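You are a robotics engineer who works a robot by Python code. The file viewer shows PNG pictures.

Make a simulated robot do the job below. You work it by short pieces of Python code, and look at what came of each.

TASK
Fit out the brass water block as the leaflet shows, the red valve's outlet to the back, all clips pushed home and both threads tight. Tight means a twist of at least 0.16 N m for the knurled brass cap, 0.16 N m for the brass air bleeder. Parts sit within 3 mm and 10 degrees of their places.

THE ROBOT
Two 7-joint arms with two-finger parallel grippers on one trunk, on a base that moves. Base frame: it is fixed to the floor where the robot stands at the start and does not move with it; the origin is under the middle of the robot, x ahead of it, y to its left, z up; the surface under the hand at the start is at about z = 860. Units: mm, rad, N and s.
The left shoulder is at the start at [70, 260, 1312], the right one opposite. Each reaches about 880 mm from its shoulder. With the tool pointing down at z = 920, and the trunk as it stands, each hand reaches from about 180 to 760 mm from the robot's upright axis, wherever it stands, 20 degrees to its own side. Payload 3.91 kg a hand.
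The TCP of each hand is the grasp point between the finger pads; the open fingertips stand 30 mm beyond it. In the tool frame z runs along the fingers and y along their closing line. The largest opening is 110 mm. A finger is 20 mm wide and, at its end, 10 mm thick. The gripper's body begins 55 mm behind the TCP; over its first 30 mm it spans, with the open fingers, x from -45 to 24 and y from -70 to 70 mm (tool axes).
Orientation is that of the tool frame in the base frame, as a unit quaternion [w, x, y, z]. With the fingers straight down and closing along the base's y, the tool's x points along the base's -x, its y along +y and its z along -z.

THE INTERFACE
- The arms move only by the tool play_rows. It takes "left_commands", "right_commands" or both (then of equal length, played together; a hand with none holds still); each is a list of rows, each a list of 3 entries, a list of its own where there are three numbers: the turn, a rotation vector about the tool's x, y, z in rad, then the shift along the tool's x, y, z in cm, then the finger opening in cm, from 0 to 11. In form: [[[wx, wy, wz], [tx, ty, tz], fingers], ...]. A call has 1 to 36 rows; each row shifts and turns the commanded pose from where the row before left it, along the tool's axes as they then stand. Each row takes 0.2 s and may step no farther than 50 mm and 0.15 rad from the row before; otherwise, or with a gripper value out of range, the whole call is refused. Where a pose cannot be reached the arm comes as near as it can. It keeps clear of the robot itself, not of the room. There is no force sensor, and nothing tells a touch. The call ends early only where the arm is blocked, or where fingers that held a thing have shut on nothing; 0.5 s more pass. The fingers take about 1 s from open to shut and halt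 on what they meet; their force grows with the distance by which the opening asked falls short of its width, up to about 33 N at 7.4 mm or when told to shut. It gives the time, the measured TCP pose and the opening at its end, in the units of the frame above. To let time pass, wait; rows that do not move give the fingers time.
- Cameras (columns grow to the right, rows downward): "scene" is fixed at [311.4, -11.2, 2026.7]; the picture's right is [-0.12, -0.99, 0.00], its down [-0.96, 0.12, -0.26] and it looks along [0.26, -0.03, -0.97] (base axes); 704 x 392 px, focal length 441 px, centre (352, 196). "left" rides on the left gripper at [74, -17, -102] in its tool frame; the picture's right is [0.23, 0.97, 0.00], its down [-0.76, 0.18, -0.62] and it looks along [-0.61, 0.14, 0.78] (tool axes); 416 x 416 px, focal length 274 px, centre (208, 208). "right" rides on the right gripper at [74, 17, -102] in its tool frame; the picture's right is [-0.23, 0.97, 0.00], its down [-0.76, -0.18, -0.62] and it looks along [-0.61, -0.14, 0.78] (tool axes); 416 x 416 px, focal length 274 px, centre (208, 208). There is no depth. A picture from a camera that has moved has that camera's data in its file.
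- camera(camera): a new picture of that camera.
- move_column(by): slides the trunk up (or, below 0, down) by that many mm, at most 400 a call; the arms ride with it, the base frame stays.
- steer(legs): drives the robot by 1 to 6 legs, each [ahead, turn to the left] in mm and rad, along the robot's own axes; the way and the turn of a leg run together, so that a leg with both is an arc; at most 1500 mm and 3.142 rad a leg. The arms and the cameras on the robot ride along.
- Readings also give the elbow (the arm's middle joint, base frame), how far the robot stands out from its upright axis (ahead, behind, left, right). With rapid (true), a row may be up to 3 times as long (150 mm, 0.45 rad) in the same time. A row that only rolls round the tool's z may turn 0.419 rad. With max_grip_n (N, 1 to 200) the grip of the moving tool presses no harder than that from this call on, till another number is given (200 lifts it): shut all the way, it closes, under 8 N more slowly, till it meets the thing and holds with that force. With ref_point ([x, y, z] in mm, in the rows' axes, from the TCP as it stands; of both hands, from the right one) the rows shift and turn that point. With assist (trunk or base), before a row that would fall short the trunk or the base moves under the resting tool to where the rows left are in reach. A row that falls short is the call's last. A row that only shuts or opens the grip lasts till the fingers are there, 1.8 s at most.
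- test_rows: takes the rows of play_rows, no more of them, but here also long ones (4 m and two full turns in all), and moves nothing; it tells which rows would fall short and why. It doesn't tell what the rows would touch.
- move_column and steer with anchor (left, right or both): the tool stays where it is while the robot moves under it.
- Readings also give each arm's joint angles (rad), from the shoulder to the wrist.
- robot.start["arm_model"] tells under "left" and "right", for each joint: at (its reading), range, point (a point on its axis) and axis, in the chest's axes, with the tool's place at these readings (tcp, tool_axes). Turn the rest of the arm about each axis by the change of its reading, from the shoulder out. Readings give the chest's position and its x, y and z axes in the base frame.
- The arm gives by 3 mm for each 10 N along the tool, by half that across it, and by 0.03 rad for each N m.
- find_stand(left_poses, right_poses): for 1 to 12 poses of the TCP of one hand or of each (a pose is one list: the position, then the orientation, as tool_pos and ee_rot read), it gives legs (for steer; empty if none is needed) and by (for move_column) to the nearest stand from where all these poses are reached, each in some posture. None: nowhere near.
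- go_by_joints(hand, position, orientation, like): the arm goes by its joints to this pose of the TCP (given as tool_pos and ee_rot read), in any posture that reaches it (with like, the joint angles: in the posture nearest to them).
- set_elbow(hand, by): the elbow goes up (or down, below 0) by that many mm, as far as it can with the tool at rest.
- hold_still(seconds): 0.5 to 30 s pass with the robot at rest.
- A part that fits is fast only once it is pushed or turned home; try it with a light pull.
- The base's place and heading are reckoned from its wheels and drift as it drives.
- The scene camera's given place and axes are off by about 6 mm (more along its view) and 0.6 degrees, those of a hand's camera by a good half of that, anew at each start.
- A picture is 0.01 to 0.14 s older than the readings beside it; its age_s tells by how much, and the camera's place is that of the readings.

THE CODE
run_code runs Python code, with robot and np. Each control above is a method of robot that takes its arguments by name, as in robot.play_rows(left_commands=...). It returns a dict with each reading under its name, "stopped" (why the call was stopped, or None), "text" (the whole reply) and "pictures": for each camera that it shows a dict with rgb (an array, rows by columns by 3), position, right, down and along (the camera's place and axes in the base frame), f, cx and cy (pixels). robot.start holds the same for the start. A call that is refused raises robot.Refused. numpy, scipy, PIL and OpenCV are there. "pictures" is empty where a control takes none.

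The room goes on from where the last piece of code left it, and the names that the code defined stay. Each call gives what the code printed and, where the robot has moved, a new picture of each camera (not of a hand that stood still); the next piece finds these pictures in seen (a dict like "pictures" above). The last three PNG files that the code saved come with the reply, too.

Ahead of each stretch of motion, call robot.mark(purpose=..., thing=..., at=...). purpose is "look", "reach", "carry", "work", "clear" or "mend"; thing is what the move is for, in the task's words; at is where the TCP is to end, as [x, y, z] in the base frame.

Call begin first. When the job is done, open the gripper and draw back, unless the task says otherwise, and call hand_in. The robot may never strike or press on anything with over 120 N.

Request:
begin()

```text
The code runs in /workdir/runs/start0.
time: 0.0
left_tool_pos: [534.7, 243.5, 1136.8]
left_ee_rot: [0.0, 0.001, 1.0, 0.0]
left_width: 109.9
left_joint angles: [1.911, 0.55, -1.817, 1.738, -1.461, 0.274, 2.738]
left_elbow: [390.8, 433.7, 1418.7]
right_tool_pos: [358.0, -148.0, 1195.3]
right_ee_rot: [0.002, 0.0, 1.0, 0.001]
right_width: 109.9
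right_joint angles: [2.236, 0.412, -1.792, 2.407, -1.143, 0.442, -2.69]
right_elbow: [355.0, -382.0, 1529.3]
trunk travel left (down, up): [-822.0, 118.0]
robot x, y, heading: [1.8, -1.7, -0.004]
stands out: [585.0, 284.0, 506.0, 458.0]
chest position: [0.8, 0.4, 1312.8]
chest axes: [[1.0, 0.0, -0.0002], [0.0, 1.0, 0.0], [0.0002, 0.0, 1.0]]
at 0 s; pictures: scene, right, left
```

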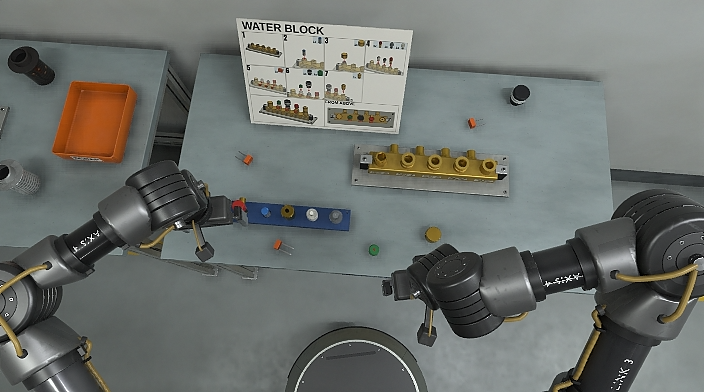

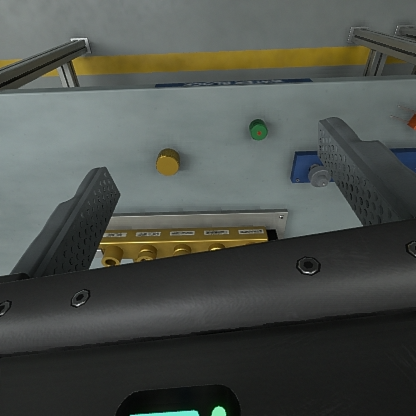

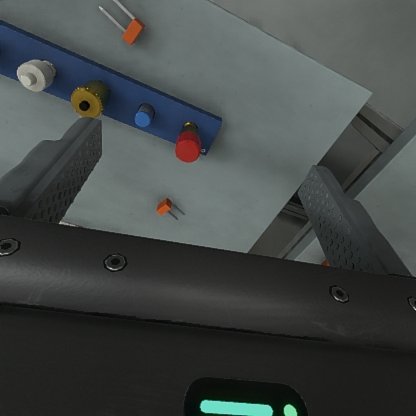

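```python
from PIL import Image
import cv2
print(robot.start.keys())
P=robot.start['pictures']
for k,v in P.items():
    print(k,{a:(b if a!='rgb' else b.shape) for a,b in v.items()})
print(robot.start['arm_model'])
def crop(pic,box,s,name):
    im=pic['rgb'] if isinstance(pic,dict) else pic
    x0,y0,x1,y1=box
    c=np.asarray(im)[y0:y1,x0:x1].astype(np.uint8)
    c=cv2.resize(c,None,fx=s,fy=s,interpolation=cv2.INTER_CUBIC)
    Image.fromarray(c).save(name)
crop(P['scene'],(225,10,425,140),6,'a.png')
crop(P['scene'],(340,110,530,260),6,'b.png')
crop(P['scene'],(210,140,400,270),6,'c.png')
```

```text
dict_keys(['stopped', 'text', 'time', 'left_tool_pos', 'left_ee_rot', 'left_width', 'left_joint angles', 'left_elbow', 'right_tool_pos', 'right_ee_rot', 'right_width', 'right_joint angles', 'right_elbow', 'trunk travel left (down, up)', 'robot x, y, heading', 'stands out', 'chest position', 'chest axes', 'pictures', 'arm_model'])
scene {'position': array([ 311.4,  -11.2, 2026.7]), 'right': array([-0.1211, -0.9926,  0.    ]), 'down': array([-0.9583,  0.1169, -0.2608]), 'along': array([ 0.2589, -0.0316, -0.9654]), 'f': 440.8, 'cx': 352.0, 'cy': 196.0, 'age_s': 0.031, 'rgb': (392, 704, 3)}
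right {'position': array([ 284.1, -132.8, 1297.1]), 'right': array([2.261e-01, 9.741e-01, 8.000e-04]), 'down': array([ 0.7611, -0.1771,  0.6239]), 'along': array([ 0.6079, -0.1405, -0.7815]), 'f': 274.0, 'cx': 208.0, 'cy': 208.0, 'age_s': 0.041, 'rgb': (416, 416, 3)}
left {'position': array([ 460.9,  226.1, 1238.7]), 'right': array([-2.286e-01,  9.735e-01, -9.000e-04]), 'down': array([0.7606, 0.1791, 0.6241]), 'along': array([ 0.6077,  0.142 , -0.7813]), 'f': 274.0, 'cx': 208.0, 'cy': 208.0, 'age_s': 0.033, 'rgb': (416, 416, 3)}
{'left': {'at': [1.91061, 0.55065, -1.81619, 1.7387, -1.45997, 0.27332, 2.73842], 'range': [[-1.15192, 2.96706], [-0.40143, 2.56563], [-2.56563, 2.56563], [0.03491, 2.51327], [-1.46608, 1.46608], [-2.00713, 2.00713], [-3.00197, 3.00197]], 'point': [[69.8, 187.7, 0.1], [69.8, 260.1, 0.1], [161.0, 319.5, 32.4], [391.1, 432.4, 105.8], [515.5, 234.7, 89.5], [534.7, 242.9, 14.8], [534.7, 242.9, -40.2]], 'axis': [[0.0, -1.0, 0.0], [-0.3335, 0.0, 0.9428], [-0.8034, -0.5232, -0.2842], [0.2037, 0.207, -0.9569], [-0.8856, -0.3777, -0.2702], [-0.3923, 0.9198, -0.0001], [-0.0003, 0.0, 1.0]], 'slides': [False, False, False, False, False, False, False], 'tcp': [534.8, 242.9, -175.2], 'tool_axes': [[-1.0, -0.0001, -0.0003], [-0.0001, 1.0, 0.0], [0.0003, 0.0, -1.0]]}, 'right': {'at': [2.23646, 0.4126, -1.79315, 2.40646, -1.14249, 0.44209, -2.68973], 'range': [[-1.15192, 2.96706], [-0.40143, 2.56563], [-2.56563, 2.56563], [0.03491, 2.51327], [-1.46608, 1.46608], [-2.00713, 2.00713], [-3.00197, 3.00197]], 'point': [[69.8, -187.8, 0.1], [69.8, -260.2, 0.1], [151.5, -305.7, 64.3], [356.1, -384.3, 216.3], [326.4, -163.9, 142.8], [356.4, -149.3, 72.9], [356.5, -149.2, 17.9]], 'axis': [[0.0, -1.0, 0.0], [0.6177, 0.0, -0.7864], [0.7204, -0.4011, 0.5658], [-0.5329, 0.202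, 0.8217], [0.8124, 0.3937, 0.4301], [-0.4366, 0.8997, 0.0011], [0.0017, 0.0021, -1.0]], 'slides': [False, False, False, False, False, False, False], 'tcp': [356.7, -148.9, -117.1], 'tool_axes': [[-1.0, 0.0001, -0.0017], [0.0001, 1.0, 0.0021], [0.0017, 0.0021, -1.0]]}}
at 0 s; pictures: a.png, b.png, c.png
```

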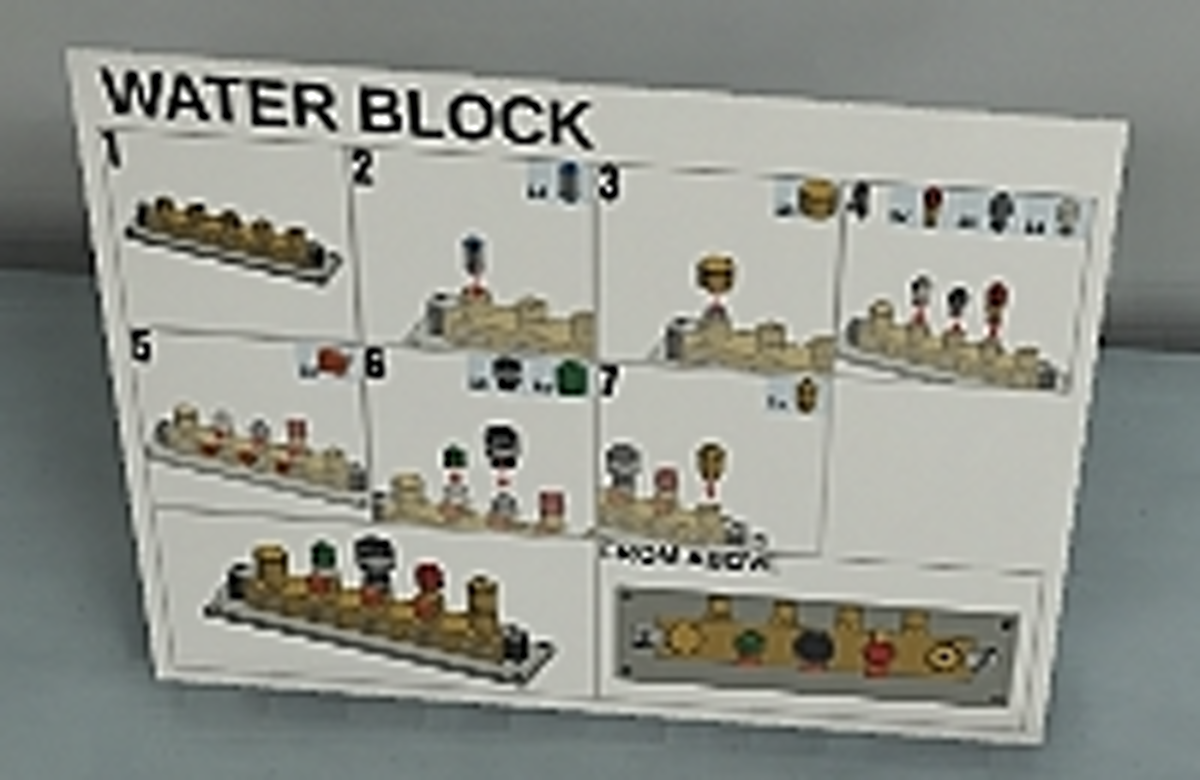

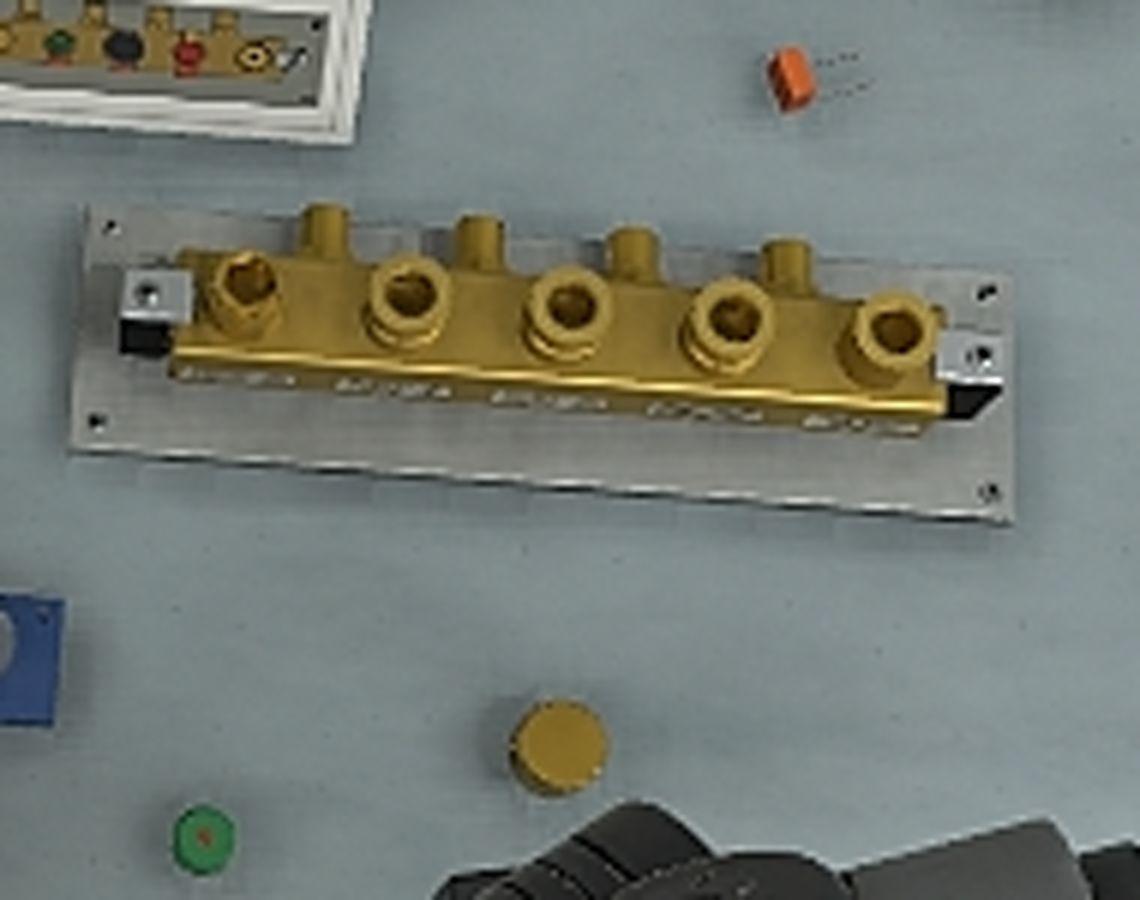

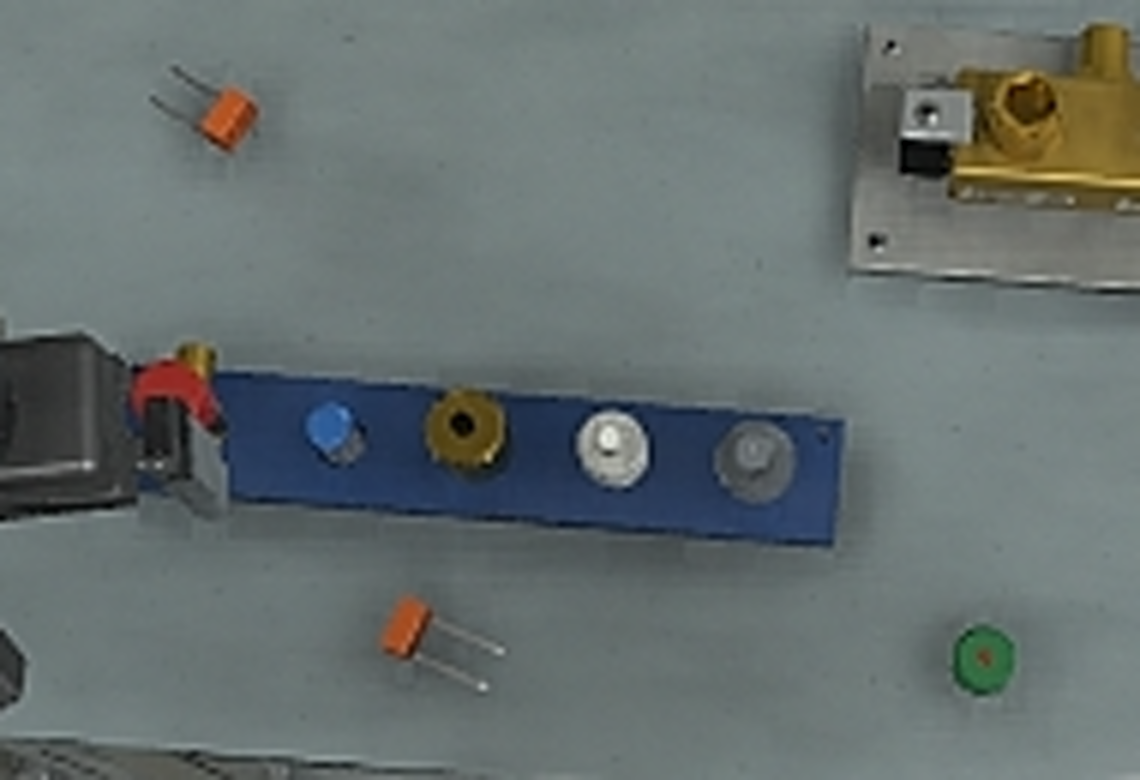

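```python
crop(P['left'],(0,0,240,240),5,'a.png')
crop(P['right'],(80,100,350,280),5,'b.png')
crop(P['scene'],(440,70,560,150),8,'c.png')
def ray(p,u,v):
    d=np.array(p['along'])+np.array(p['right'])*(u-p['cx'])/p['f']+np.array(p['down'])*(v-p['cy'])/p['f']
    return np.array(p['position'],float),d/np.linalg.norm(d)
def atz(p,u,v,z):
    o,d=ray(p,u,v); return o+d*(z-o[2])/d[2]
def proj(p,X):
    d=np.asarray(X,float)-np.array(p['position'])
    z=d@np.array(p['along'])
    return np.stack([p['cx']+p['f']*(d@np.array(p['right']))/z,p['cy']+p['f']*(d@np.array(p['down']))/z],-1)
def tri(obs):
    A=np.zeros((3,3));b=np.zeros(3)
    for p,u,v in obs:
        o,d=ray(p,u,v);M=np.eye(3)-np.outer(d,d);A+=M;b+=M@o
    X=np.linalg.solve(A,b)
    return X,[np.round(proj(p,X)-[u,v],1) for p,u,v in obs]
S=P['scene'];L=P['left'];R=P['right']
print('green',tri([(S,210+985/6,140+657/6),(R,259,131.5)]))
print('cap',tri([(S,340+560/6,110+745/6),(R,168,165)]))
print('grey',tri([(S,210+754/6,140+450/6),(R,320,181)]))
print('white',tri([(S,210+607/6,140+437/6),(L,27,79)]))
print('bleeder',tri([(S,210+462/6,140+424/6),(L,84,105)]))
print('blue',tri([(S,210+330/6,140+425/6),(L,143,119)]))
print('clip',tri([(S,210+230/6,140+118/6),(L,164,207)]))
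print('clip',tri([(S,210+406/6,140+626/6),(L,133,32)]))
print('plate screw',tri([(S,340+96/6,110+421/6),(R,281.5,217)]))
```

```text
green (array([468.70017105, -91.18656969, 889.94345992]), [array([ 1.2, -0.8]), array([ 1.9, -1.5])])
cap (array([ 484.75847988, -243.74789471,  909.92890655]), [array([0.5, 0. ]), array([ 0.8, -0.1])])
grey (array([567.38500093,  -3.33212315, 911.72122139]), [array([ 1.4, -1.1]), array([ 2.3, -1.7])])
white (array([573.00862657,  61.37658891, 936.41989929]), [array([-0.1, -0.2]), array([-0.1, -0.6])])
bleeder (array([583.31848242, 120.53741166, 945.84461544]), [array([-0. , -0.1]), array([-0.1, -0.2])])
blue (array([594.70671415, 179.12221213, 922.87581965]), [array([0.2, 0.2]), array([0.2, 0.6])])
clip (array([755.25827043, 220.63825388, 880.73341053]), [array([0.6, 0.2]), array([0.7, 0.7])])
clip (array([511.1676647 , 157.37462194, 898.63581819]), [array([-0. , -0.8]), array([ 0.3, -2.2])])
plate screw (array([662.64438763, -67.4189513 , 880.5978974 ]), [array([ 0.9, -0.4]), array([ 1.2, -0.6])])
at 0 s; pictures: a.png, b.png, c.png
```

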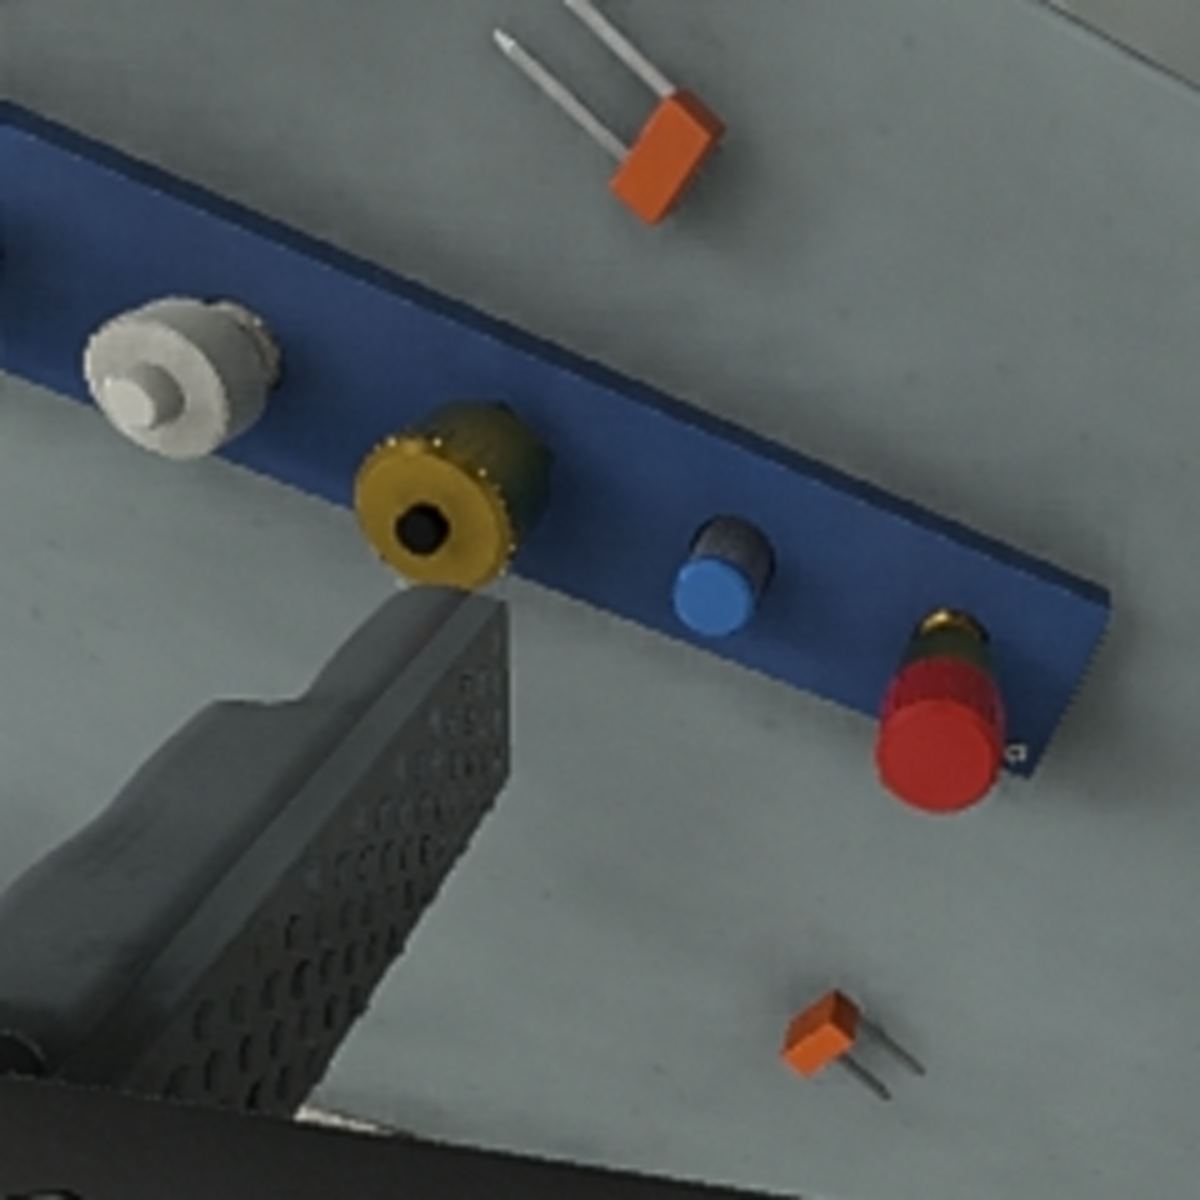

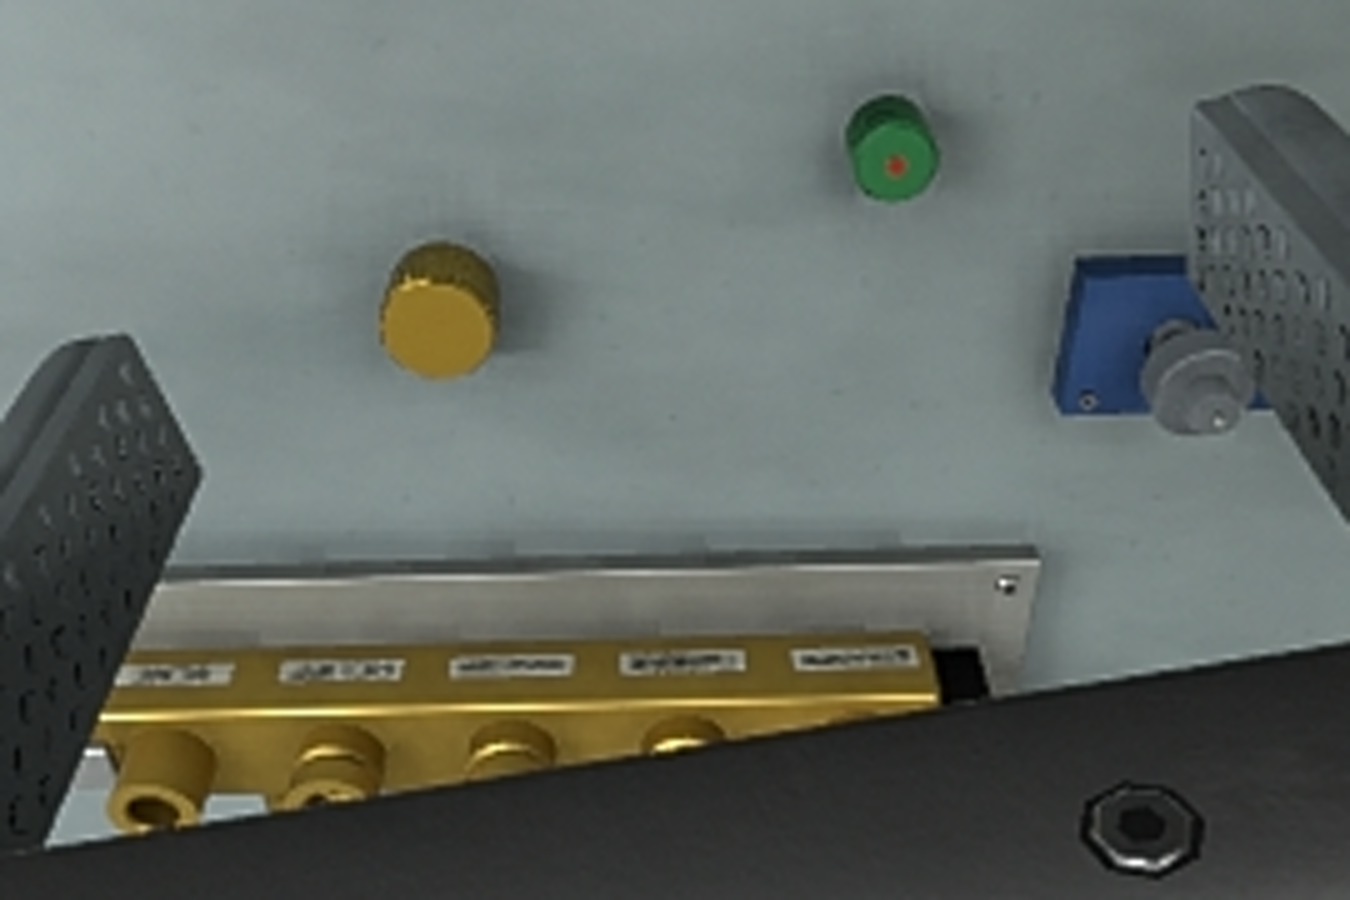

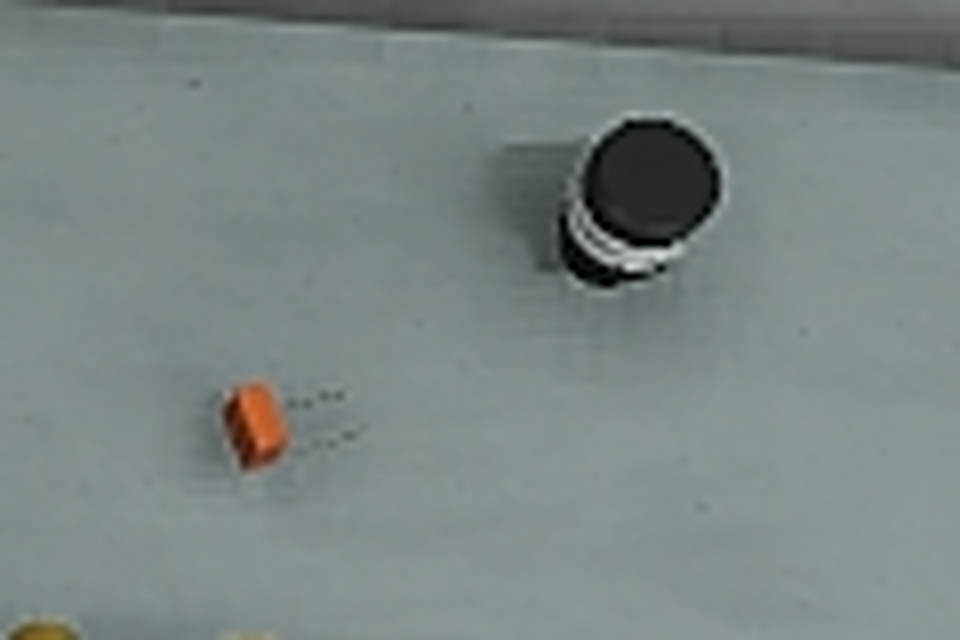

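```python
np.set_printoptions(precision=2,suppress=True,linewidth=160)
pts={'p1':(340+246/6,110+278/6,945),'p2':(340+410/6,110+294/6,945),'p3':(340+571/6,110+306/6,945),'p4':(340+734/6,110+319/6,945),'p5':(340+896/6,110+331/6,945),
'clipR':(440+255/8,70+420/8,875),'black':(440+652/8,70+180/8,905),'clipLF':(210+406/6,140+626/6,875),'clipLB':(210+230/6,140+118/6,875),
'green':(210+985/6,140+657/6,885),'cap':(340+560/6,110+745/6,890),'red':(210+170/6,140+395/6,945),'blue':(210+330/6,140+425/6,915),'bleed':(210+462/6,140+424/6,940),'white':(210+607/6,140+437/6,925),'grey':(210+754/6,140+450/6,925),
'edge1':(180,260,860),'edge2':(380,277,860),'edge3':(590,293,860),'backL':(201,53,860),'backR':(603,81,860),'leafBL':(250,123,860),'leafBR':(399,134,860),'basefront300':(357,327,300),'basefront0':(357,327,0),
'plateFL':(340+70/6,110+452/6,866),'plateFR':(340+1012/6,110+520/6,866),'plateBL':(340+87/6,110+205/6,866),'plateBR':(340+1012/6,110+272/6,866)}
G={}
for k,(u,v,z) in pts.items():
    G[k]=atz(S,u,v,z);print(k,G[k])
from scipy.spatial.transform import Rotation as Rot
def Rdown(yaw):
    return Rot.from_euler('z',yaw).as_matrix()@np.diag([-1.,1,-1])
def quat(Rm):
    q=Rot.from_matrix(Rm).as_quat(); return [q[3],q[0],q[1],q[2]]
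def pose(p,Rm): return [float(x) for x in p]+[float(x) for x in quat(Rm)]
yb=np.radians(-11.5)
r=robot.find_stand(right_poses=[pose(G[k]+[0,0,20],Rdown(yb)) for k in ['p1','p5','clipR','black','cap','green','grey','white']],left_poses=[pose(G[k]+[0,0,20],Rdown(yb)) for k in ['p1','p4','p5','clipLF','clipLB','red','blue','bleed']])
print(r)
r=robot.find_stand(right_poses=[pose(G[k]+[0,0,20],Rdown(yb)) for k in ['p1','p5','clipR','black','cap','green','grey','clipLF','clipLB','red']])
print(r)
```

```text
p1 [ 698.6  -134.56  945.  ]
p2 [ 682.7  -204.11  945.  ]
p3 [ 668.81 -272.45  945.  ]
p4 [ 654.41 -341.39  945.  ]
p5 [ 640.54 -409.8   945.  ]
clipR [ 793.31 -412.24  875.  ]
black [ 853.96 -557.97  905.  ]
clipLF [513.29 160.98 875.  ]
clipLB [758.42 223.32 875.  ]
green [467.7  -88.29 885.  ]
cap [ 488.1  -246.63  890.  ]
red [610.72 241.58 945.  ]
blue [597.32 180.79 915.  ]
bleed [584.58 121.18 940.  ]
white [575.17  62.01 925.  ]
grey [561.92   0.33 925.  ]
edge1 [505.62 422.2  860.  ]
edge2 [397.88 -95.44 860.  ]
edge3 [ 291.59 -629.24  860.  ]
backL [1121.08  347.11  860.  ]
backR [ 883.4  -826.79  860.  ]
leafBL [875.17 214.91 860.  ]
leafBR [ 789.75 -204.51  860.  ]
basefront300 [266.25 -24.64 300.  ]
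basefront0 [258.41 -26.98   0.  ]
plateFL [652.9  -51.96 866.  ]
plateFR [ 569.08 -472.94  866.  ]
plateBL [771.96 -74.5  866.  ]
plateBR [ 686.57 -498.46  866.  ]
{'stopped': None, 'text': 'legs: None\nby: None', 'legs': None, 'by': None, 'pictures': {}}
{'stopped': None, 'text': 'legs: [[375.0, 0.0], [0.0, 0.524]]\nby: 100.0', 'legs': [[375.0, 0.0], [0.0, 0.524]], 'by': 100.0, 'pictures': {}}
at 0 s; pictures: scene
```

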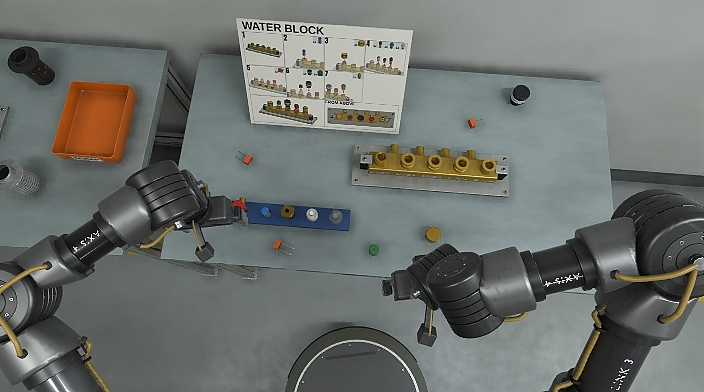

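```python
from scipy.optimize import least_squares
AM=robot.start['arm_model']
def fk(h,q,pts=False):
    m=AM[h];Rm=np.eye(3);t=np.zeros(3);PP=[]
    for i in range(7):
        a=np.array(m['axis'][i]);a=a/np.linalg.norm(a);p=np.array(m['point'][i])
        PP.append(Rm@p+t)
        Ri=cv2.Rodrigues(a*(q[i]-m['at'][i]))[0]
        t=Rm@(p-Ri@p)+t;Rm=Rm@Ri
    out=(Rm@np.array(m['tcp'])+t,Rm@np.array(m['tool_axes']).T)
    return out+(PP,) if pts else out
def ik(h,p,Rt,q0=None,margin=0.08):
    rg=np.array(AM[h]['range']);lo=rg[:,0]+margin;hi=rg[:,1]-margin
    lo[6]=-7;hi[6]=7
    q0=np.clip(np.array(AM[h]['at'] if q0 is None else q0),lo+1e-3,hi-1e-3)
    def f(q):
        a,b=fk(h,q)
        return np.r_[a-p,200*Rot.from_matrix(b@Rt.T).as_rotvec(),0.3*(q-q0)[:6]]
    s=least_squares(f,q0,bounds=(lo,hi),max_nfev=60)
    return s.x,np.linalg.norm(s.fun[:6])
def tochest(p,Rt,base):
    x,y,th,zc=base;Rz=Rot.from_euler('z',th).as_matrix()
    return Rz.T@(np.array(p)-[x,y,zc]),Rz.T@Rt
for base in [(150,-15,-0.2,1312),(200,-20,-0.2,1312),(200,-10,-0.1,1312),(200,0,0,1312),(240,-15,-0.12,1312)]:
    print('base',base)
    for h,ks in [('left',['blue','p1','white','p2','grey','p3','red','p4','bleed','p5','clipLF','clipLB','green']),('right',['cap','p1','white','grey','p5','bleed','red','clipR','black','green'])]:
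        s=''
        for k in ks:
            e=[]
            for dz in (15,90):
                q,er=ik(h,*tochest(G[k]+[0,0,dz],Rdown(yb),base));e.append(er)
            s+=f' {k}:{e[0]:.0f}/{e[1]:.0f}'
        print('  ',h,s)
```

```text
base (150, -15, -0.2, 1312)
   left  blue:0/0 p1:0/0 white:0/0 p2:5/1 grey:0/0 p3:40/37 red:0/0 p4:79/76 bleed:0/0 p5:120/117 clipLF:0/8 clipLB:0/0 green:0/0
   right  cap:0/0 p1:0/0 white:24/23 grey:0/0 p5:0/0 bleed:59/59 red:136/136 clipR:13/4 black:71/63 green:0/0
base (200, -20, -0.2, 1312)
   left  blue:0/2 p1:0/0 white:0/0 p2:0/0 grey:0/0 p3:30/28 red:0/3 p4:71/69 bleed:0/6 p5:113/111 clipLF:0/39 clipLB:0/0 green:0/0
   right  cap:0/0 p1:0/0 white:25/25 grey:0/0 p5:0/0 bleed:59/60 red:134/136 clipR:0/0 black:40/33 green:0/0
base (200, -10, -0.1, 1312)
   left  blue:0/0 p1:0/0 white:0/0 p2:23/21 grey:0/0 p3:62/60 red:0/0 p4:104/102 bleed:0/0 p5:147/146 clipLF:0/20 clipLB:0/0 green:0/0
   right  cap:0/17 p1:0/0 white:0/0 grey:0/0 p5:0/0 bleed:31/31 red:103/104 clipR:0/0 black:27/21 green:0/0
base (200, 0, 0, 1312)
   left  blue:0/0 p1:17/15 white:0/0 p2:55/53 grey:0/0 p3:94/93 red:0/0 p4:137/136 bleed:0/0 p5:181/181 clipLF:0/0 clipLB:0/0 green:8/12
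   right  cap:0/35 p1:0/0 white:0/0 grey:0/0 p5:0/0 bleed:3/2 red:72/72 clipR:0/0 black:16/11 green:0/3
base (240, -15, -0.12, 1312)
   left  blue:0/14 p1:0/0 white:0/0 p2:12/10 grey:0/0 p3:52/50 red:0/17 p4:94/93 bleed:0/15 p5:138/137 clipLF:7/48 clipLB:0/0 green:2/7
   right  cap:2/38 p1:0/0 white:9/9 grey:0/0 p5:0/0 bleed:40/41 red:111/113 clipR:0/0 black:7/1 green:0/0
at 0 s; pictures: none, as the robot has not moved
```

```python
import time
t0=time.time()
xs=np.arange(100,851,50);ys=np.arange(-250,851,50)
RM={}
for dz in (-280,-380,-480):
    E=np.zeros((len(xs),len(ys)))
    for i,x in enumerate(xs):
        for j,y in enumerate(ys):
            q,er=ik('left',np.array([x,y,dz]),Rdown(0),q0=[1.2,0.6,-1.2,1.6,-1.0,0.2,2.7],margin=0.05)
            E[i,j]=er
    RM[dz]=E
    print(dz,time.time()-t0);print('    ',' '.join(f'{y:4d}' for y in ys[::-1]))
    for i in range(len(xs))[::-1]:
        print(f'{xs[i]:4d}',' '.join(f'{e:4.0f}' if e>0.5 else '   .' for e in E[i,::-1]))
```

```text
-280 20.74818706512451
      850  800  750  700  650  600  550  500  450  400  350  300  250  200  150  100   50    0  -50 -100 -150 -200 -250
 850  229  206  185  166  149  134  121  110  101   95   90   87   86   88   91   97  105  115  127  141  160  183  208
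 800  198  175  154  135  118  103   90   79   70   63   58   55   55   56   59   65   73   83   95  111  132  156  182
 750  169  146  125  106   89   74   61   49   40   33   28   25   24   25   29   35   43   53   66   85  107  132  157
 700  142  119   98   79   62   46   33   21   11    4    .    .    .    .    .    5   14   24   40   62   85  110  135
 650  117   94   73   54   36   20    6    .    .    .    .    .    .    .    .    .    .    .   19   41   65   90  116
 600   94   71   50   30   12    .    .    .    .    .    .    .    .    .    .    .    .    .    .   22   46   72  100
 550   74   50   29    8    .    .    .    .    .    .    .    .    .    .    .    .    .    .    .    4   30   58   87
 500   55   31    9    .    .    .    .    .    .    .    .    .    .    .    .    .    .    .    .    .   18   47   77
 450   38   14    .    .    .    .    .    .    .    .    .    .    .    .    .    .    .    .    .    .   12   41   72
 400   23    .    .    .    .    .    .    .    .    .    .    .    .    .    .    .    .    .    .    .   11   40   71
 350   10    .    .    .    .    4    .    .    .    .    .    1    2    .    .    .    .    .    .    .   15   44   74
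 300    .    .    .    .    .    .    .    .    .   13   27   36   37   31   19    1    .    .    .    .   25   53   82
 250    .    .    .    .    .    .    .    .   13   42   59   69   71   64   49   28    4    .    .   16   40   66   93
 200    .    .    .    .    .    .    .    5   35   62   88  101  104   95   76   53   27    3   18   36   58   82  108
 150    .    .    .    .    .    .    .   19   52   82  114  131  135  122  100   75   49   32   42   59   78  100  124
 100    .    .    .    .    .    .    .   27   61   94  125  155  163  145  121   95   73   62   68   83  101  121  143
-380 42.227644205093384
      850  800  750  700  650  600  550  500  450  400  350  300  250  200  150  100   50    0  -50 -100 -150 -200 -250
 850  243  220  198  178  161  145  132  120  111  104   99   97   96   98  102  108  117  127  140  155  174  196  217
 800  211  188  166  146  128  112   98   87   78   71   66   63   63   65   69   75   84   94  107  123  144  168  189
 750  181  157  135  115   97   81   67   56   46   39   34   31   31   33   37   44   52   63   77   95  118  136  163
 700  153  128  106   85   67   51   38   26   16    9    4    1    1    2    7   13   22   33   50   71   94  114  141
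 650  126  101   78   58   40   24   10    .    .    .    .    .    .    .    .    .    .    7   27   49   73   95  122
 600  100   76   53   33   14    .    .    .    .    .    .    .    .    .    .    .    .    .    6   29   53   78  105
 550   77   52   30    9    .    .    .    .    .    .    .    .    .    .    .    .    .    .    .   10   35   62   91
 500   56   31    8    .    .    .    .    .    .    .    .    .    .    .    .    .    .    .    .    .   22   51   80
 450   36   12    .    .    .    .    .    .    .    .    .    .    .    .    .    .    .    .    .    .   14   44   73
 400   18    .    .    .    .    .    .    .    .    .    .    .    .    .    .    .    .    .    .    .   12   41   71
 350    2    .    .    .    .    .    .    .    .    .    .    .    .    .    .    .    .    .    .    .   15   43   72
 300    .    .    .    .    .    .    .    .    .    .    .    .    .    .    .    .    .    .    .    .   23   49   77
 250    .    .    .    .    .    .    .    .    .    2   18   27   30   24   11    .    .    .    .   13   35   59   85
 200    .    .    .    .    .    .    .    .    .   24   42   54   57   50   35   15    .    1   14   30   49   71   94
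 150    .    .    .    .    .    .    .    .   12   41   62   77   81   73   55   35   17   23   34   48   65   84  105
 100    .    .    .    .    .    .    .    .   20   48   73   92  101   90   71   52   41   45   55   67   82   98  116
-480 67.51866793632507
      850  800  750  700  650  600  550  500  450  400  350  300  250  200  150  100   50    0  -50 -100 -150 -200 -250
 850  267  242  220  202  184  168  154  142  133  126  121  118  118  120  124  131  131  142  163  171  191  214  238
 800  234  209  186  169  150  134  120  108   98   91   86   83   83   85   90   86  105  106  129  137  159  183  208
 750  205  180  157  136  117  101   87   74   65   58   53   50   50   52   57   63   73   84   86  106  129  154  181
 700  176  150  127  106   86   70   55   43   33   26   21   18   18   21   25   32   42   54   55   77  101  128  156
 650  148  122   98   76   57   40   25   13    3    .    .    .    .    .    .    3   13   25   43   51   77  105  133
 600  122   95   71   49   29   12    .    .    .    .    .    .    .    .    .    .    .    .   22   29   57   85  114
 550   97   70   46   23    3    .    .    .    .    .    .    .    .    .    .    .    .    .    .   13   41   69   98
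 500   75   47   22    .    .    .    .    .    .    .    .    .    .    .    .    .    .    .    .    3   29   56   85
 450   54   25    .    .    .    .    .    .    .    .    .    .    .    .    .    .    .    .    .    .   19   47   76
 400   35    5    .    .    .    .    .    .    .    .    .    .    .    .    .    .    .    .    .    .   12   41   70
 350   18    .    .    .    .    .    .    .    .    .    .    .    .    .    .    .    .    .    .    .   11   38   67
 300    4    .    .    .    .    .    .    .    .    .    .    .    .    .    .    .    .    .    .    .   14   39   66
 250    .    .    .    .    .    .    .    .    .    .    .    .    .    .    .    .    .    .    .    2   22   44   46
 200    .    .    .    .    .    .    .    .    .    .    .    .    .    .    .    .    .    .    .   14   31   50   39
 150    .    .    .    .    .    .    .    .    .    .    .    .    1    .    .    .    .    4   14   27   42   57   35
 100    .    .    .    .    .    .    .    .    .    .    .    1   15   19   15   10   14   21   30   41   53    .   32
at 0 s; pictures: none, as the robot has not moved
```

```python
print('legs',atz(R,80,45,0),atz(R,358,35,0))
from scipy.ndimage import distance_transform_edt as edt
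from scipy.interpolate import RegularGridInterpolator as RGI
# signed margin maps (mm) for the right arm by mirroring
fx=np.arange(100,851,5);fy=np.arange(-250,851,5)
SD=[]
for dz in (-480,-380,-280):
    I=RGI((xs,ys),RM[dz])(np.stack(np.meshgrid(fx,fy,indexing='ij'),-1))
    ok=I<4
    SD.append(5*(edt(ok)-edt(~ok)))
sd=RGI(((-480,-380,-280),fx,fy),np.array(SD),bounds_error=False,fill_value=None)
keys=[(k,dz) for k in ['p1','p5','red','blue','bleed','grey'] for dz in (20,110)]+[(k,dz) for k in ['clipR','black','clipLF','clipLB','green','cap'] for dz in (20,90)]
res=[]
n=np.array([np.cos(yb),np.sin(yb)])
for x in range(140,300,10):
  for y in range(-160,100,20):
    if x*n[0]+y*n[1]>235: continue
    for th in np.radians(np.arange(15,55,2.5)):
      for zc in (1340,1370,1400):
        Rz=Rot.from_euler('z',th).as_matrix()
        Q=(np.array([G[k]+[0,0,dz] for k,dz in keys])-[x,y,zc])@Rz
        m=sd(np.c_[Q[:,2],Q[:,0],-Q[:,1]])
        res.append((m.min(),x,y,np.degrees(th),zc,keys[m.argmin()]))
res.sort(key=lambda r:-r[0])
for r in res[:15]:print(r)
print()
for r in [r for r in res if r[2]>=-20][:10]:print(r)
```

```text
legs [ 339.79 -684.25    0.  ] [561.33 424.23   0.  ]
(np.float64(1.2530905366877305), 140, -20, np.float64(35.0), 1400, ('cap', 90))
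(np.float64(-2.4918433444920347), 150, 0, np.float64(32.5), 1400, ('green', 90))
(np.float64(-4.590064750648992), 140, -20, np.float64(37.5), 1400, ('green', 90))
(np.float64(-4.638913488899421), 140, 20, np.float64(32.5), 1400, ('green', 90))
(np.float64(-5.20038001834776), 140, 0, np.float64(35.0), 1400, ('green', 90))
(np.float64(-6.001337631503955), 150, -20, np.float64(29.999999999999996), 1400, ('black', 20))
(np.float64(-6.337635182868903), 150, -20, np.float64(32.5), 1400, ('cap', 90))
(np.float64(-7.0678533992156245), 190, 20, np.float64(20.0), 1400, ('black', 20))
(np.float64(-7.420576577253874), 150, -20, np.float64(35.0), 1400, ('cap', 90))
(np.float64(-7.791373963685109), 140, 0, np.float64(32.5), 1400, ('black', 20))
(np.float64(-8.018948531874855), 180, 20, np.float64(25.0), 1400, ('green', 90))
(np.float64(-8.065798253809978), 140, -20, np.float64(32.5), 1400, ('black', 20))
(np.float64(-8.072369207849658), 160, 0, np.float64(29.999999999999996), 1400, ('black', 20))
(np.float64(-8.341093110770432), 180, 20, np.float64(22.5), 1400, ('clipLB', 20))
(np.float64(-8.565214979698975), 140, -40, np.float64(35.0), 1400, ('cap', 90))

(np.float64(1.2530905366877305), 140, -20, np.float64(35.0), 1400, ('cap', 90))
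(np.float64(-2.4918433444920347), 150, 0, np.float64(32.5), 1400, ('green', 90))
(np.float64(-4.590064750648992), 140, -20, np.float64(37.5), 1400, ('green', 90))
(np.float64(-4.638913488899421), 140, 20, np.float64(32.5), 1400, ('green', 90))
(np.float64(-5.20038001834776), 140, 0, np.float64(35.0), 1400, ('green', 90))
(np.float64(-6.001337631503955), 150, -20, np.float64(29.999999999999996), 1400, ('black', 20))
(np.float64(-6.337635182868903), 150, -20, np.float64(32.5), 1400, ('cap', 90))
(np.float64(-7.0678533992156245), 190, 20, np.float64(20.0), 1400, ('black', 20))
(np.float64(-7.420576577253874), 150, -20, np.float64(35.0), 1400, ('cap', 90))
(np.float64(-7.791373963685109), 140, 0, np.float64(32.5), 1400, ('black', 20))
at 0 s; pictures: none, as the robot has not moved
```

```python
keys=[(k,dz) for k in ['p1','p5','red','blue','bleed','grey'] for dz in (20,110)]+[(k,dz) for k in ['clipR','black','clipLF','clipLB'] for dz in (20,90)]+[(k,dz) for k in ['green','cap'] for dz in (10,60)]
for x,y,th in [(184,41,25),(183,18,25),(200,20,25),(180,20,30),(200,0,25),(200,20,20),(215,20,22)]:
    print(x,y,th)
    for zc in (1340,1420):
        Rz=Rot.from_euler('z',np.radians(th)).as_matrix()
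        Q=(np.array([G[k]+[0,0,dz] for k,dz in keys])-[x,y,zc])@Rz
        m=sd(np.c_[Q[:,2],Q[:,0],-Q[:,1]])
        print('   ',zc,[(k,int(a)) for k,a in zip(keys,m) if a<45])
base=(195,15,np.radians(25),1420)
for k,dz in keys:
    q,er=ik('right',*tochest(G[k]+[0,0,dz],Rdown(yb),base),q0=[1.2,0.6,-1.2,1.6,-1.0,0.2,-2],margin=0.05)
    print(k,dz,q,round(er,1))
```

```text
184 41 25
    1340 [(('grey', 110), -5), (('black', 20), 3), (('black', 90), 5), (('clipLB', 20), 40), (('green', 10), 11), (('green', 60), -68), (('cap', 10), 40), (('cap', 60), -50)]
    1420 [(('grey', 110), 43), (('black', 20), -21), (('black', 90), 0), (('clipLB', 20), 11), (('clipLB', 90), 37)]
183 18 25
    1340 [(('grey', 110), 5), (('black', 20), 14), (('black', 90), 16), (('clipLB', 20), 25), (('green', 10), 22), (('green', 60), -57), (('cap', 10), 26), (('cap', 60), -63)]
    1420 [(('black', 20), 1), (('black', 90), 12), (('clipLB', 20), -6), (('clipLB', 90), 21)]
200 20 25
    1340 [(('grey', 110), -10), (('black', 20), 25), (('black', 90), 28), (('clipLB', 20), 37), (('green', 10), 6), (('green', 60), -73), (('cap', 10), 14), (('cap', 60), -75)]
    1420 [(('grey', 110), 41), (('black', 20), 8), (('black', 90), 23), (('clipLB', 20), 6), (('clipLB', 90), 33)]
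180 20 30
    1340 [(('p1', 110), 39), (('grey', 110), -10), (('green', 10), 4), (('green', 60), -75), (('cap', 10), 28), (('cap', 60), -64)]
    1420 [(('grey', 110), 38), (('black', 20), 1), (('black', 90), 40), (('clipLB', 20), 33)]
200 0 25
    1340 [(('grey', 110), 1), (('black', 20), 38), (('black', 90), 40), (('clipLB', 20), 24), (('green', 10), 15), (('green', 60), -61), (('cap', 10), 2), (('cap', 60), -87)]
    1420 [(('black', 20), 23), (('black', 90), 36), (('clipLB', 20), 0), (('clipLB', 90), 21)]
200 20 20
    1340 [(('grey', 110), 8), (('black', 20), 12), (('black', 90), 17), (('clipLB', 20), 14), (('clipLB', 90), 22), (('green', 10), 25), (('green', 60), -52), (('cap', 10), 21), (('cap', 60), -66)]
    1420 [(('red', 20), 42), (('black', 20), -1), (('black', 90), 10), (('clipLB', 20), 4), (('clipLB', 90), 13)]
215 20 22
    1340 [(('grey', 110), -10), (('black', 20), 37), (('black', 90), 40), (('clipLB', 20), 33), (('clipLB', 90), 43), (('green', 10), 4), (('green', 60), -73), (('cap', 10), 4), (('cap', 60), -86)]
    1420 [(('grey', 110), 39), (('black', 20), 25), (('black', 90), 35), (('clipLB', 20), 23), (('clipLB', 90), 32)]
p1 20 [ 1.04  0.94 -1.54  1.94 -1.3  -0.43 -3.14] 0.0
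p1 110 [ 1.33  0.98 -1.64  2.15 -1.42 -0.26 -2.92] 0.0
p5 20 [ 0.78  1.6  -1.65  1.94 -0.73 -0.26 -3.86] 0.0
p5 110 [ 0.95  1.76 -1.52  2.11 -1.02 -0.18 -3.77] 0.0
red 20 [ 1.24 -0.11 -1.76  1.22 -1.31 -0.25 -2.75] 0.0
red 110 [ 1.42 -0.08 -1.72  1.42 -1.42 -0.12 -2.57] 0.0
blue 20 [ 1.17  0.04 -1.77  1.44 -1.31 -0.37 -2.68] 0.0
blue 110 [ 1.35  0.05 -1.73  1.66 -1.42 -0.23 -2.47] 0.0
bleed 20 [ 1.18  0.18 -1.75  1.75 -1.39 -0.42 -2.51] 0.0
bleed 110 [ 1.42  0.17 -1.77  1.96 -1.42 -0.22 -2.29] 0.0
grey 20 [ 1.08  0.44 -1.78  2.08 -1.42 -0.6  -2.44] 0.0
grey 110 [ 1.38  0.39 -1.88  2.33 -1.42 -0.39 -2.14] 0.0
clipR 20 [ 0.79  1.22 -1.47  1.2  -0.88 -0.01 -4.11] 0.0
clipR 90 [ 0.91  1.35 -1.45  1.39 -1.03 -0.04 -4.05] 0.0
black 20 [ 0.99  1.   -2.31  0.35 -0.48  0.85 -4.06] 0.0
black 90 [ 1.19  1.13 -2.    0.48 -1.    0.57 -4.52] 0.0
clipLF 20 [ 1.04 -0.01 -1.84  1.55 -1.3  -0.52 -2.51] 0.0
clipLF 90 [ 1.18 -0.02 -1.81  1.75 -1.42 -0.42 -2.29] 0.0
clipLB 20 [ 1.23 -0.27 -2.44  0.46 -0.86  0.46 -3.01] 0.0
clipLB 90 [ 1.29 -0.12 -1.8   0.65 -1.23 -0.02 -3.28] 0.0
green 10 [ 0.81  0.53 -1.89  2.21 -1.42 -0.95 -2.36] 0.0
green 60 [ 1.07  0.36 -2.17  2.4  -1.42 -0.88 -1.96] 0.0
cap 10 [ 0.47  1.19 -1.66  2.26 -0.69 -0.93 -3.45] 0.0
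cap 60 [ 0.58  1.22 -1.64  2.43 -0.99 -0.95 -3.16] 0.0
at 0 s; pictures: none, as the robot has not moved
```

```python
robot.mark(purpose="reach",thing="blue strainer",at=[597,181,935])
r=robot.steer(legs=[[150,0],[55,0.455]]);print(r['text'])
if not r['stopped']:
    r=robot.move_column(by=95,anchor='right');print(r['text'])
last=r
```

```text
time: 3.4
left_tool_pos: [579.5, 464.0, 1137.2]
left_ee_rot: [0.001, -0.223, 0.975, 0.0]
left_width: 109.9
left_joint angles: [1.911, 0.552, -1.815, 1.738, -1.461, 0.274, 2.738]
left_elbow: [368.3, 573.7, 1416.8]
right_tool_pos: [591.4, 33.8, 1194.1]
right_ee_rot: [0.001, -0.223, 0.975, 0.001]
right_width: 109.9
right_joint angles: [2.234, 0.412, -1.794, 2.405, -1.143, 0.442, -2.691]
right_elbow: [692.7, -178.8, 1527.5]
trunk travel left (down, up): [-822.0, 118.0]
robot x, y, heading: [203.1, 15.6, 0.453]
stands out: [585.0, 284.0, 506.0, 458.0]
chest position: [204.8, 12.0, 1313.4]
chest axes: [[0.9, 0.4358, 0.0001], [-0.4358, 0.9, 0.0001], [0.0, -0.0001, 1.0]]
time: 5.3
left_tool_pos: [581.3, 464.6, 1231.0]
left_ee_rot: [0.001, -0.223, 0.975, 0.0]
left_width: 109.9
left_joint angles: [1.913, 0.55, -1.817, 1.737, -1.461, 0.276, 2.737]
left_elbow: [367.2, 569.7, 1516.9]
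right_tool_pos: [592.1, 34.1, 1194.5]
right_ee_rot: [0.0, -0.223, 0.975, 0.001]
right_width: 109.9
right_joint angles: [2.011, 0.349, -1.913, 2.433, -1.14, 0.133, -2.67]
right_elbow: [728.1, -136.2, 1554.1]
trunk travel left (down, up): [-917.0, 23.0]
robot x, y, heading: [203.1, 15.6, 0.453]
stands out: [586.0, 284.0, 506.0, 440.0]
chest position: [205.2, 11.5, 1407.0]
chest axes: [[0.9, 0.4358, -0.0002], [-0.4358, 0.9, 0.0001], [0.0002, 0.0, 1.0]]
at 5 s; pictures: scene, right, left
```

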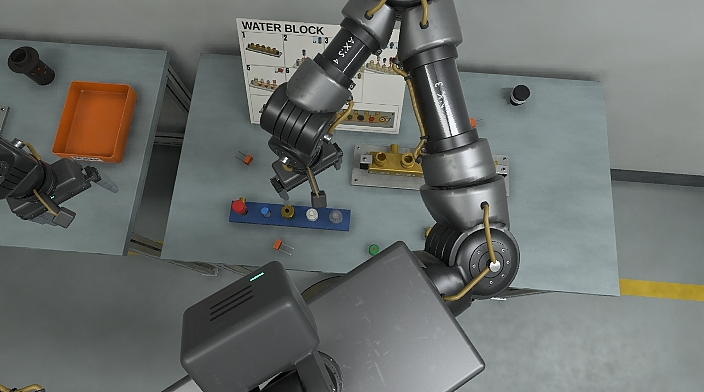

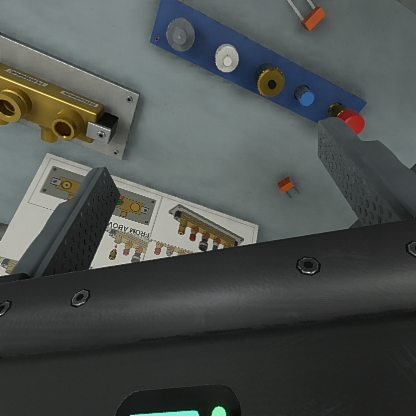

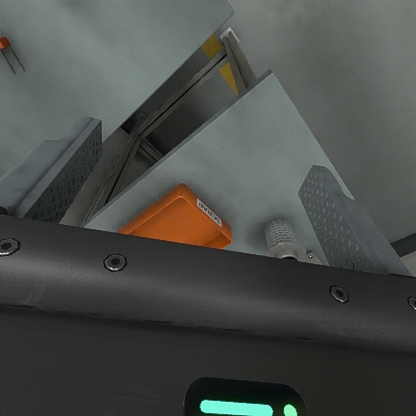

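```python
print(last['right_tool_pos'],last['right_ee_rot'])
np.set_printoptions(precision=4,suppress=True,linewidth=160)
print({a:b for a,b in seen['right'].items() if a!='rgb'})
def Rq(q): return Rot.from_quat([q[1],q[2],q[3],q[0]]).as_matrix()
V=[]
def snap(r,tag,n=4):
    ims=[]
    for i in range(n):
        c=robot.camera(camera='right');p=c['pictures']['right'];ims.append(np.asarray(p['rgb'],float))
    v=dict(p);v['rgb']=np.mean(ims,0);v['tp']=np.array(r['right_tool_pos'],float);v['tq']=np.array(r['right_ee_rot'],float);v['w']=r['right_width'];v['tag']=tag;v['q']=np.array(r['right_joint angles'])
    v['noise']=np.std(ims,0).mean()
    V.append(v);print('view',len(V)-1,tag,v['tp'],'w',v['w'],'q',v['q'])
    return v
v=snap(last,'high');print(v['noise'])
c=robot.camera(camera='right');print(c['text'],c.keys())
Rt=Rq(v['tq']);print(Rt.T@(v['position']-v['tp']),Rt.T@np.c_[v['right'],v['down'],v['along']])
Rt=Rq(robot.start['right_ee_rot']);print(Rt.T@(R['position']-np.array(robot.start['right_tool_pos'])),Rt.T@np.c_[R['right'],R['down'],R['along']])
im=v['rgb'][::-1,::-1]
crop(im,(150,130,416,270),5,'a.png')
crop(im,(30,270,290,416),5,'b.png')
crop(im,(266,250,416,390),7,'c.png')
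```

```text
[592.1, 34.1, 1194.5] [0.0, -0.223, 0.975, 0.001]
{'position': array([ 519.6,   15.8, 1295.7]), 'right': array([-0.2202,  0.9754,  0.0015]), 'down': array([0.7627, 0.1712, 0.6236]), 'along': array([ 0.608 ,  0.1385, -0.7817]), 'f': 274.0, 'cx': 208.0, 'cy': 208.0, 'age_s': 0.037}
view 0 high [ 592.1   34.1 1194.5] w 109.9 q [ 2.011  0.349 -1.913  2.433 -1.14   0.133 -2.67 ]
2.108148681806994
taken dict_keys(['stopped', 'text', 'taken', 'pictures'])
[  73.2017   15.2322 -101.2031] [[-0.2257 -0.7616 -0.6074]
 [ 0.9741 -0.1761 -0.1411]
 [ 0.0005 -0.6236  0.7817]]
[  73.4923   15.4039 -102.0642] [[-0.2261 -0.7636 -0.6048]
 [ 0.9741 -0.1759 -0.1421]
 [ 0.0021 -0.6212  0.7836]]
at 5 s; pictures: a.png, b.png, c.png
```

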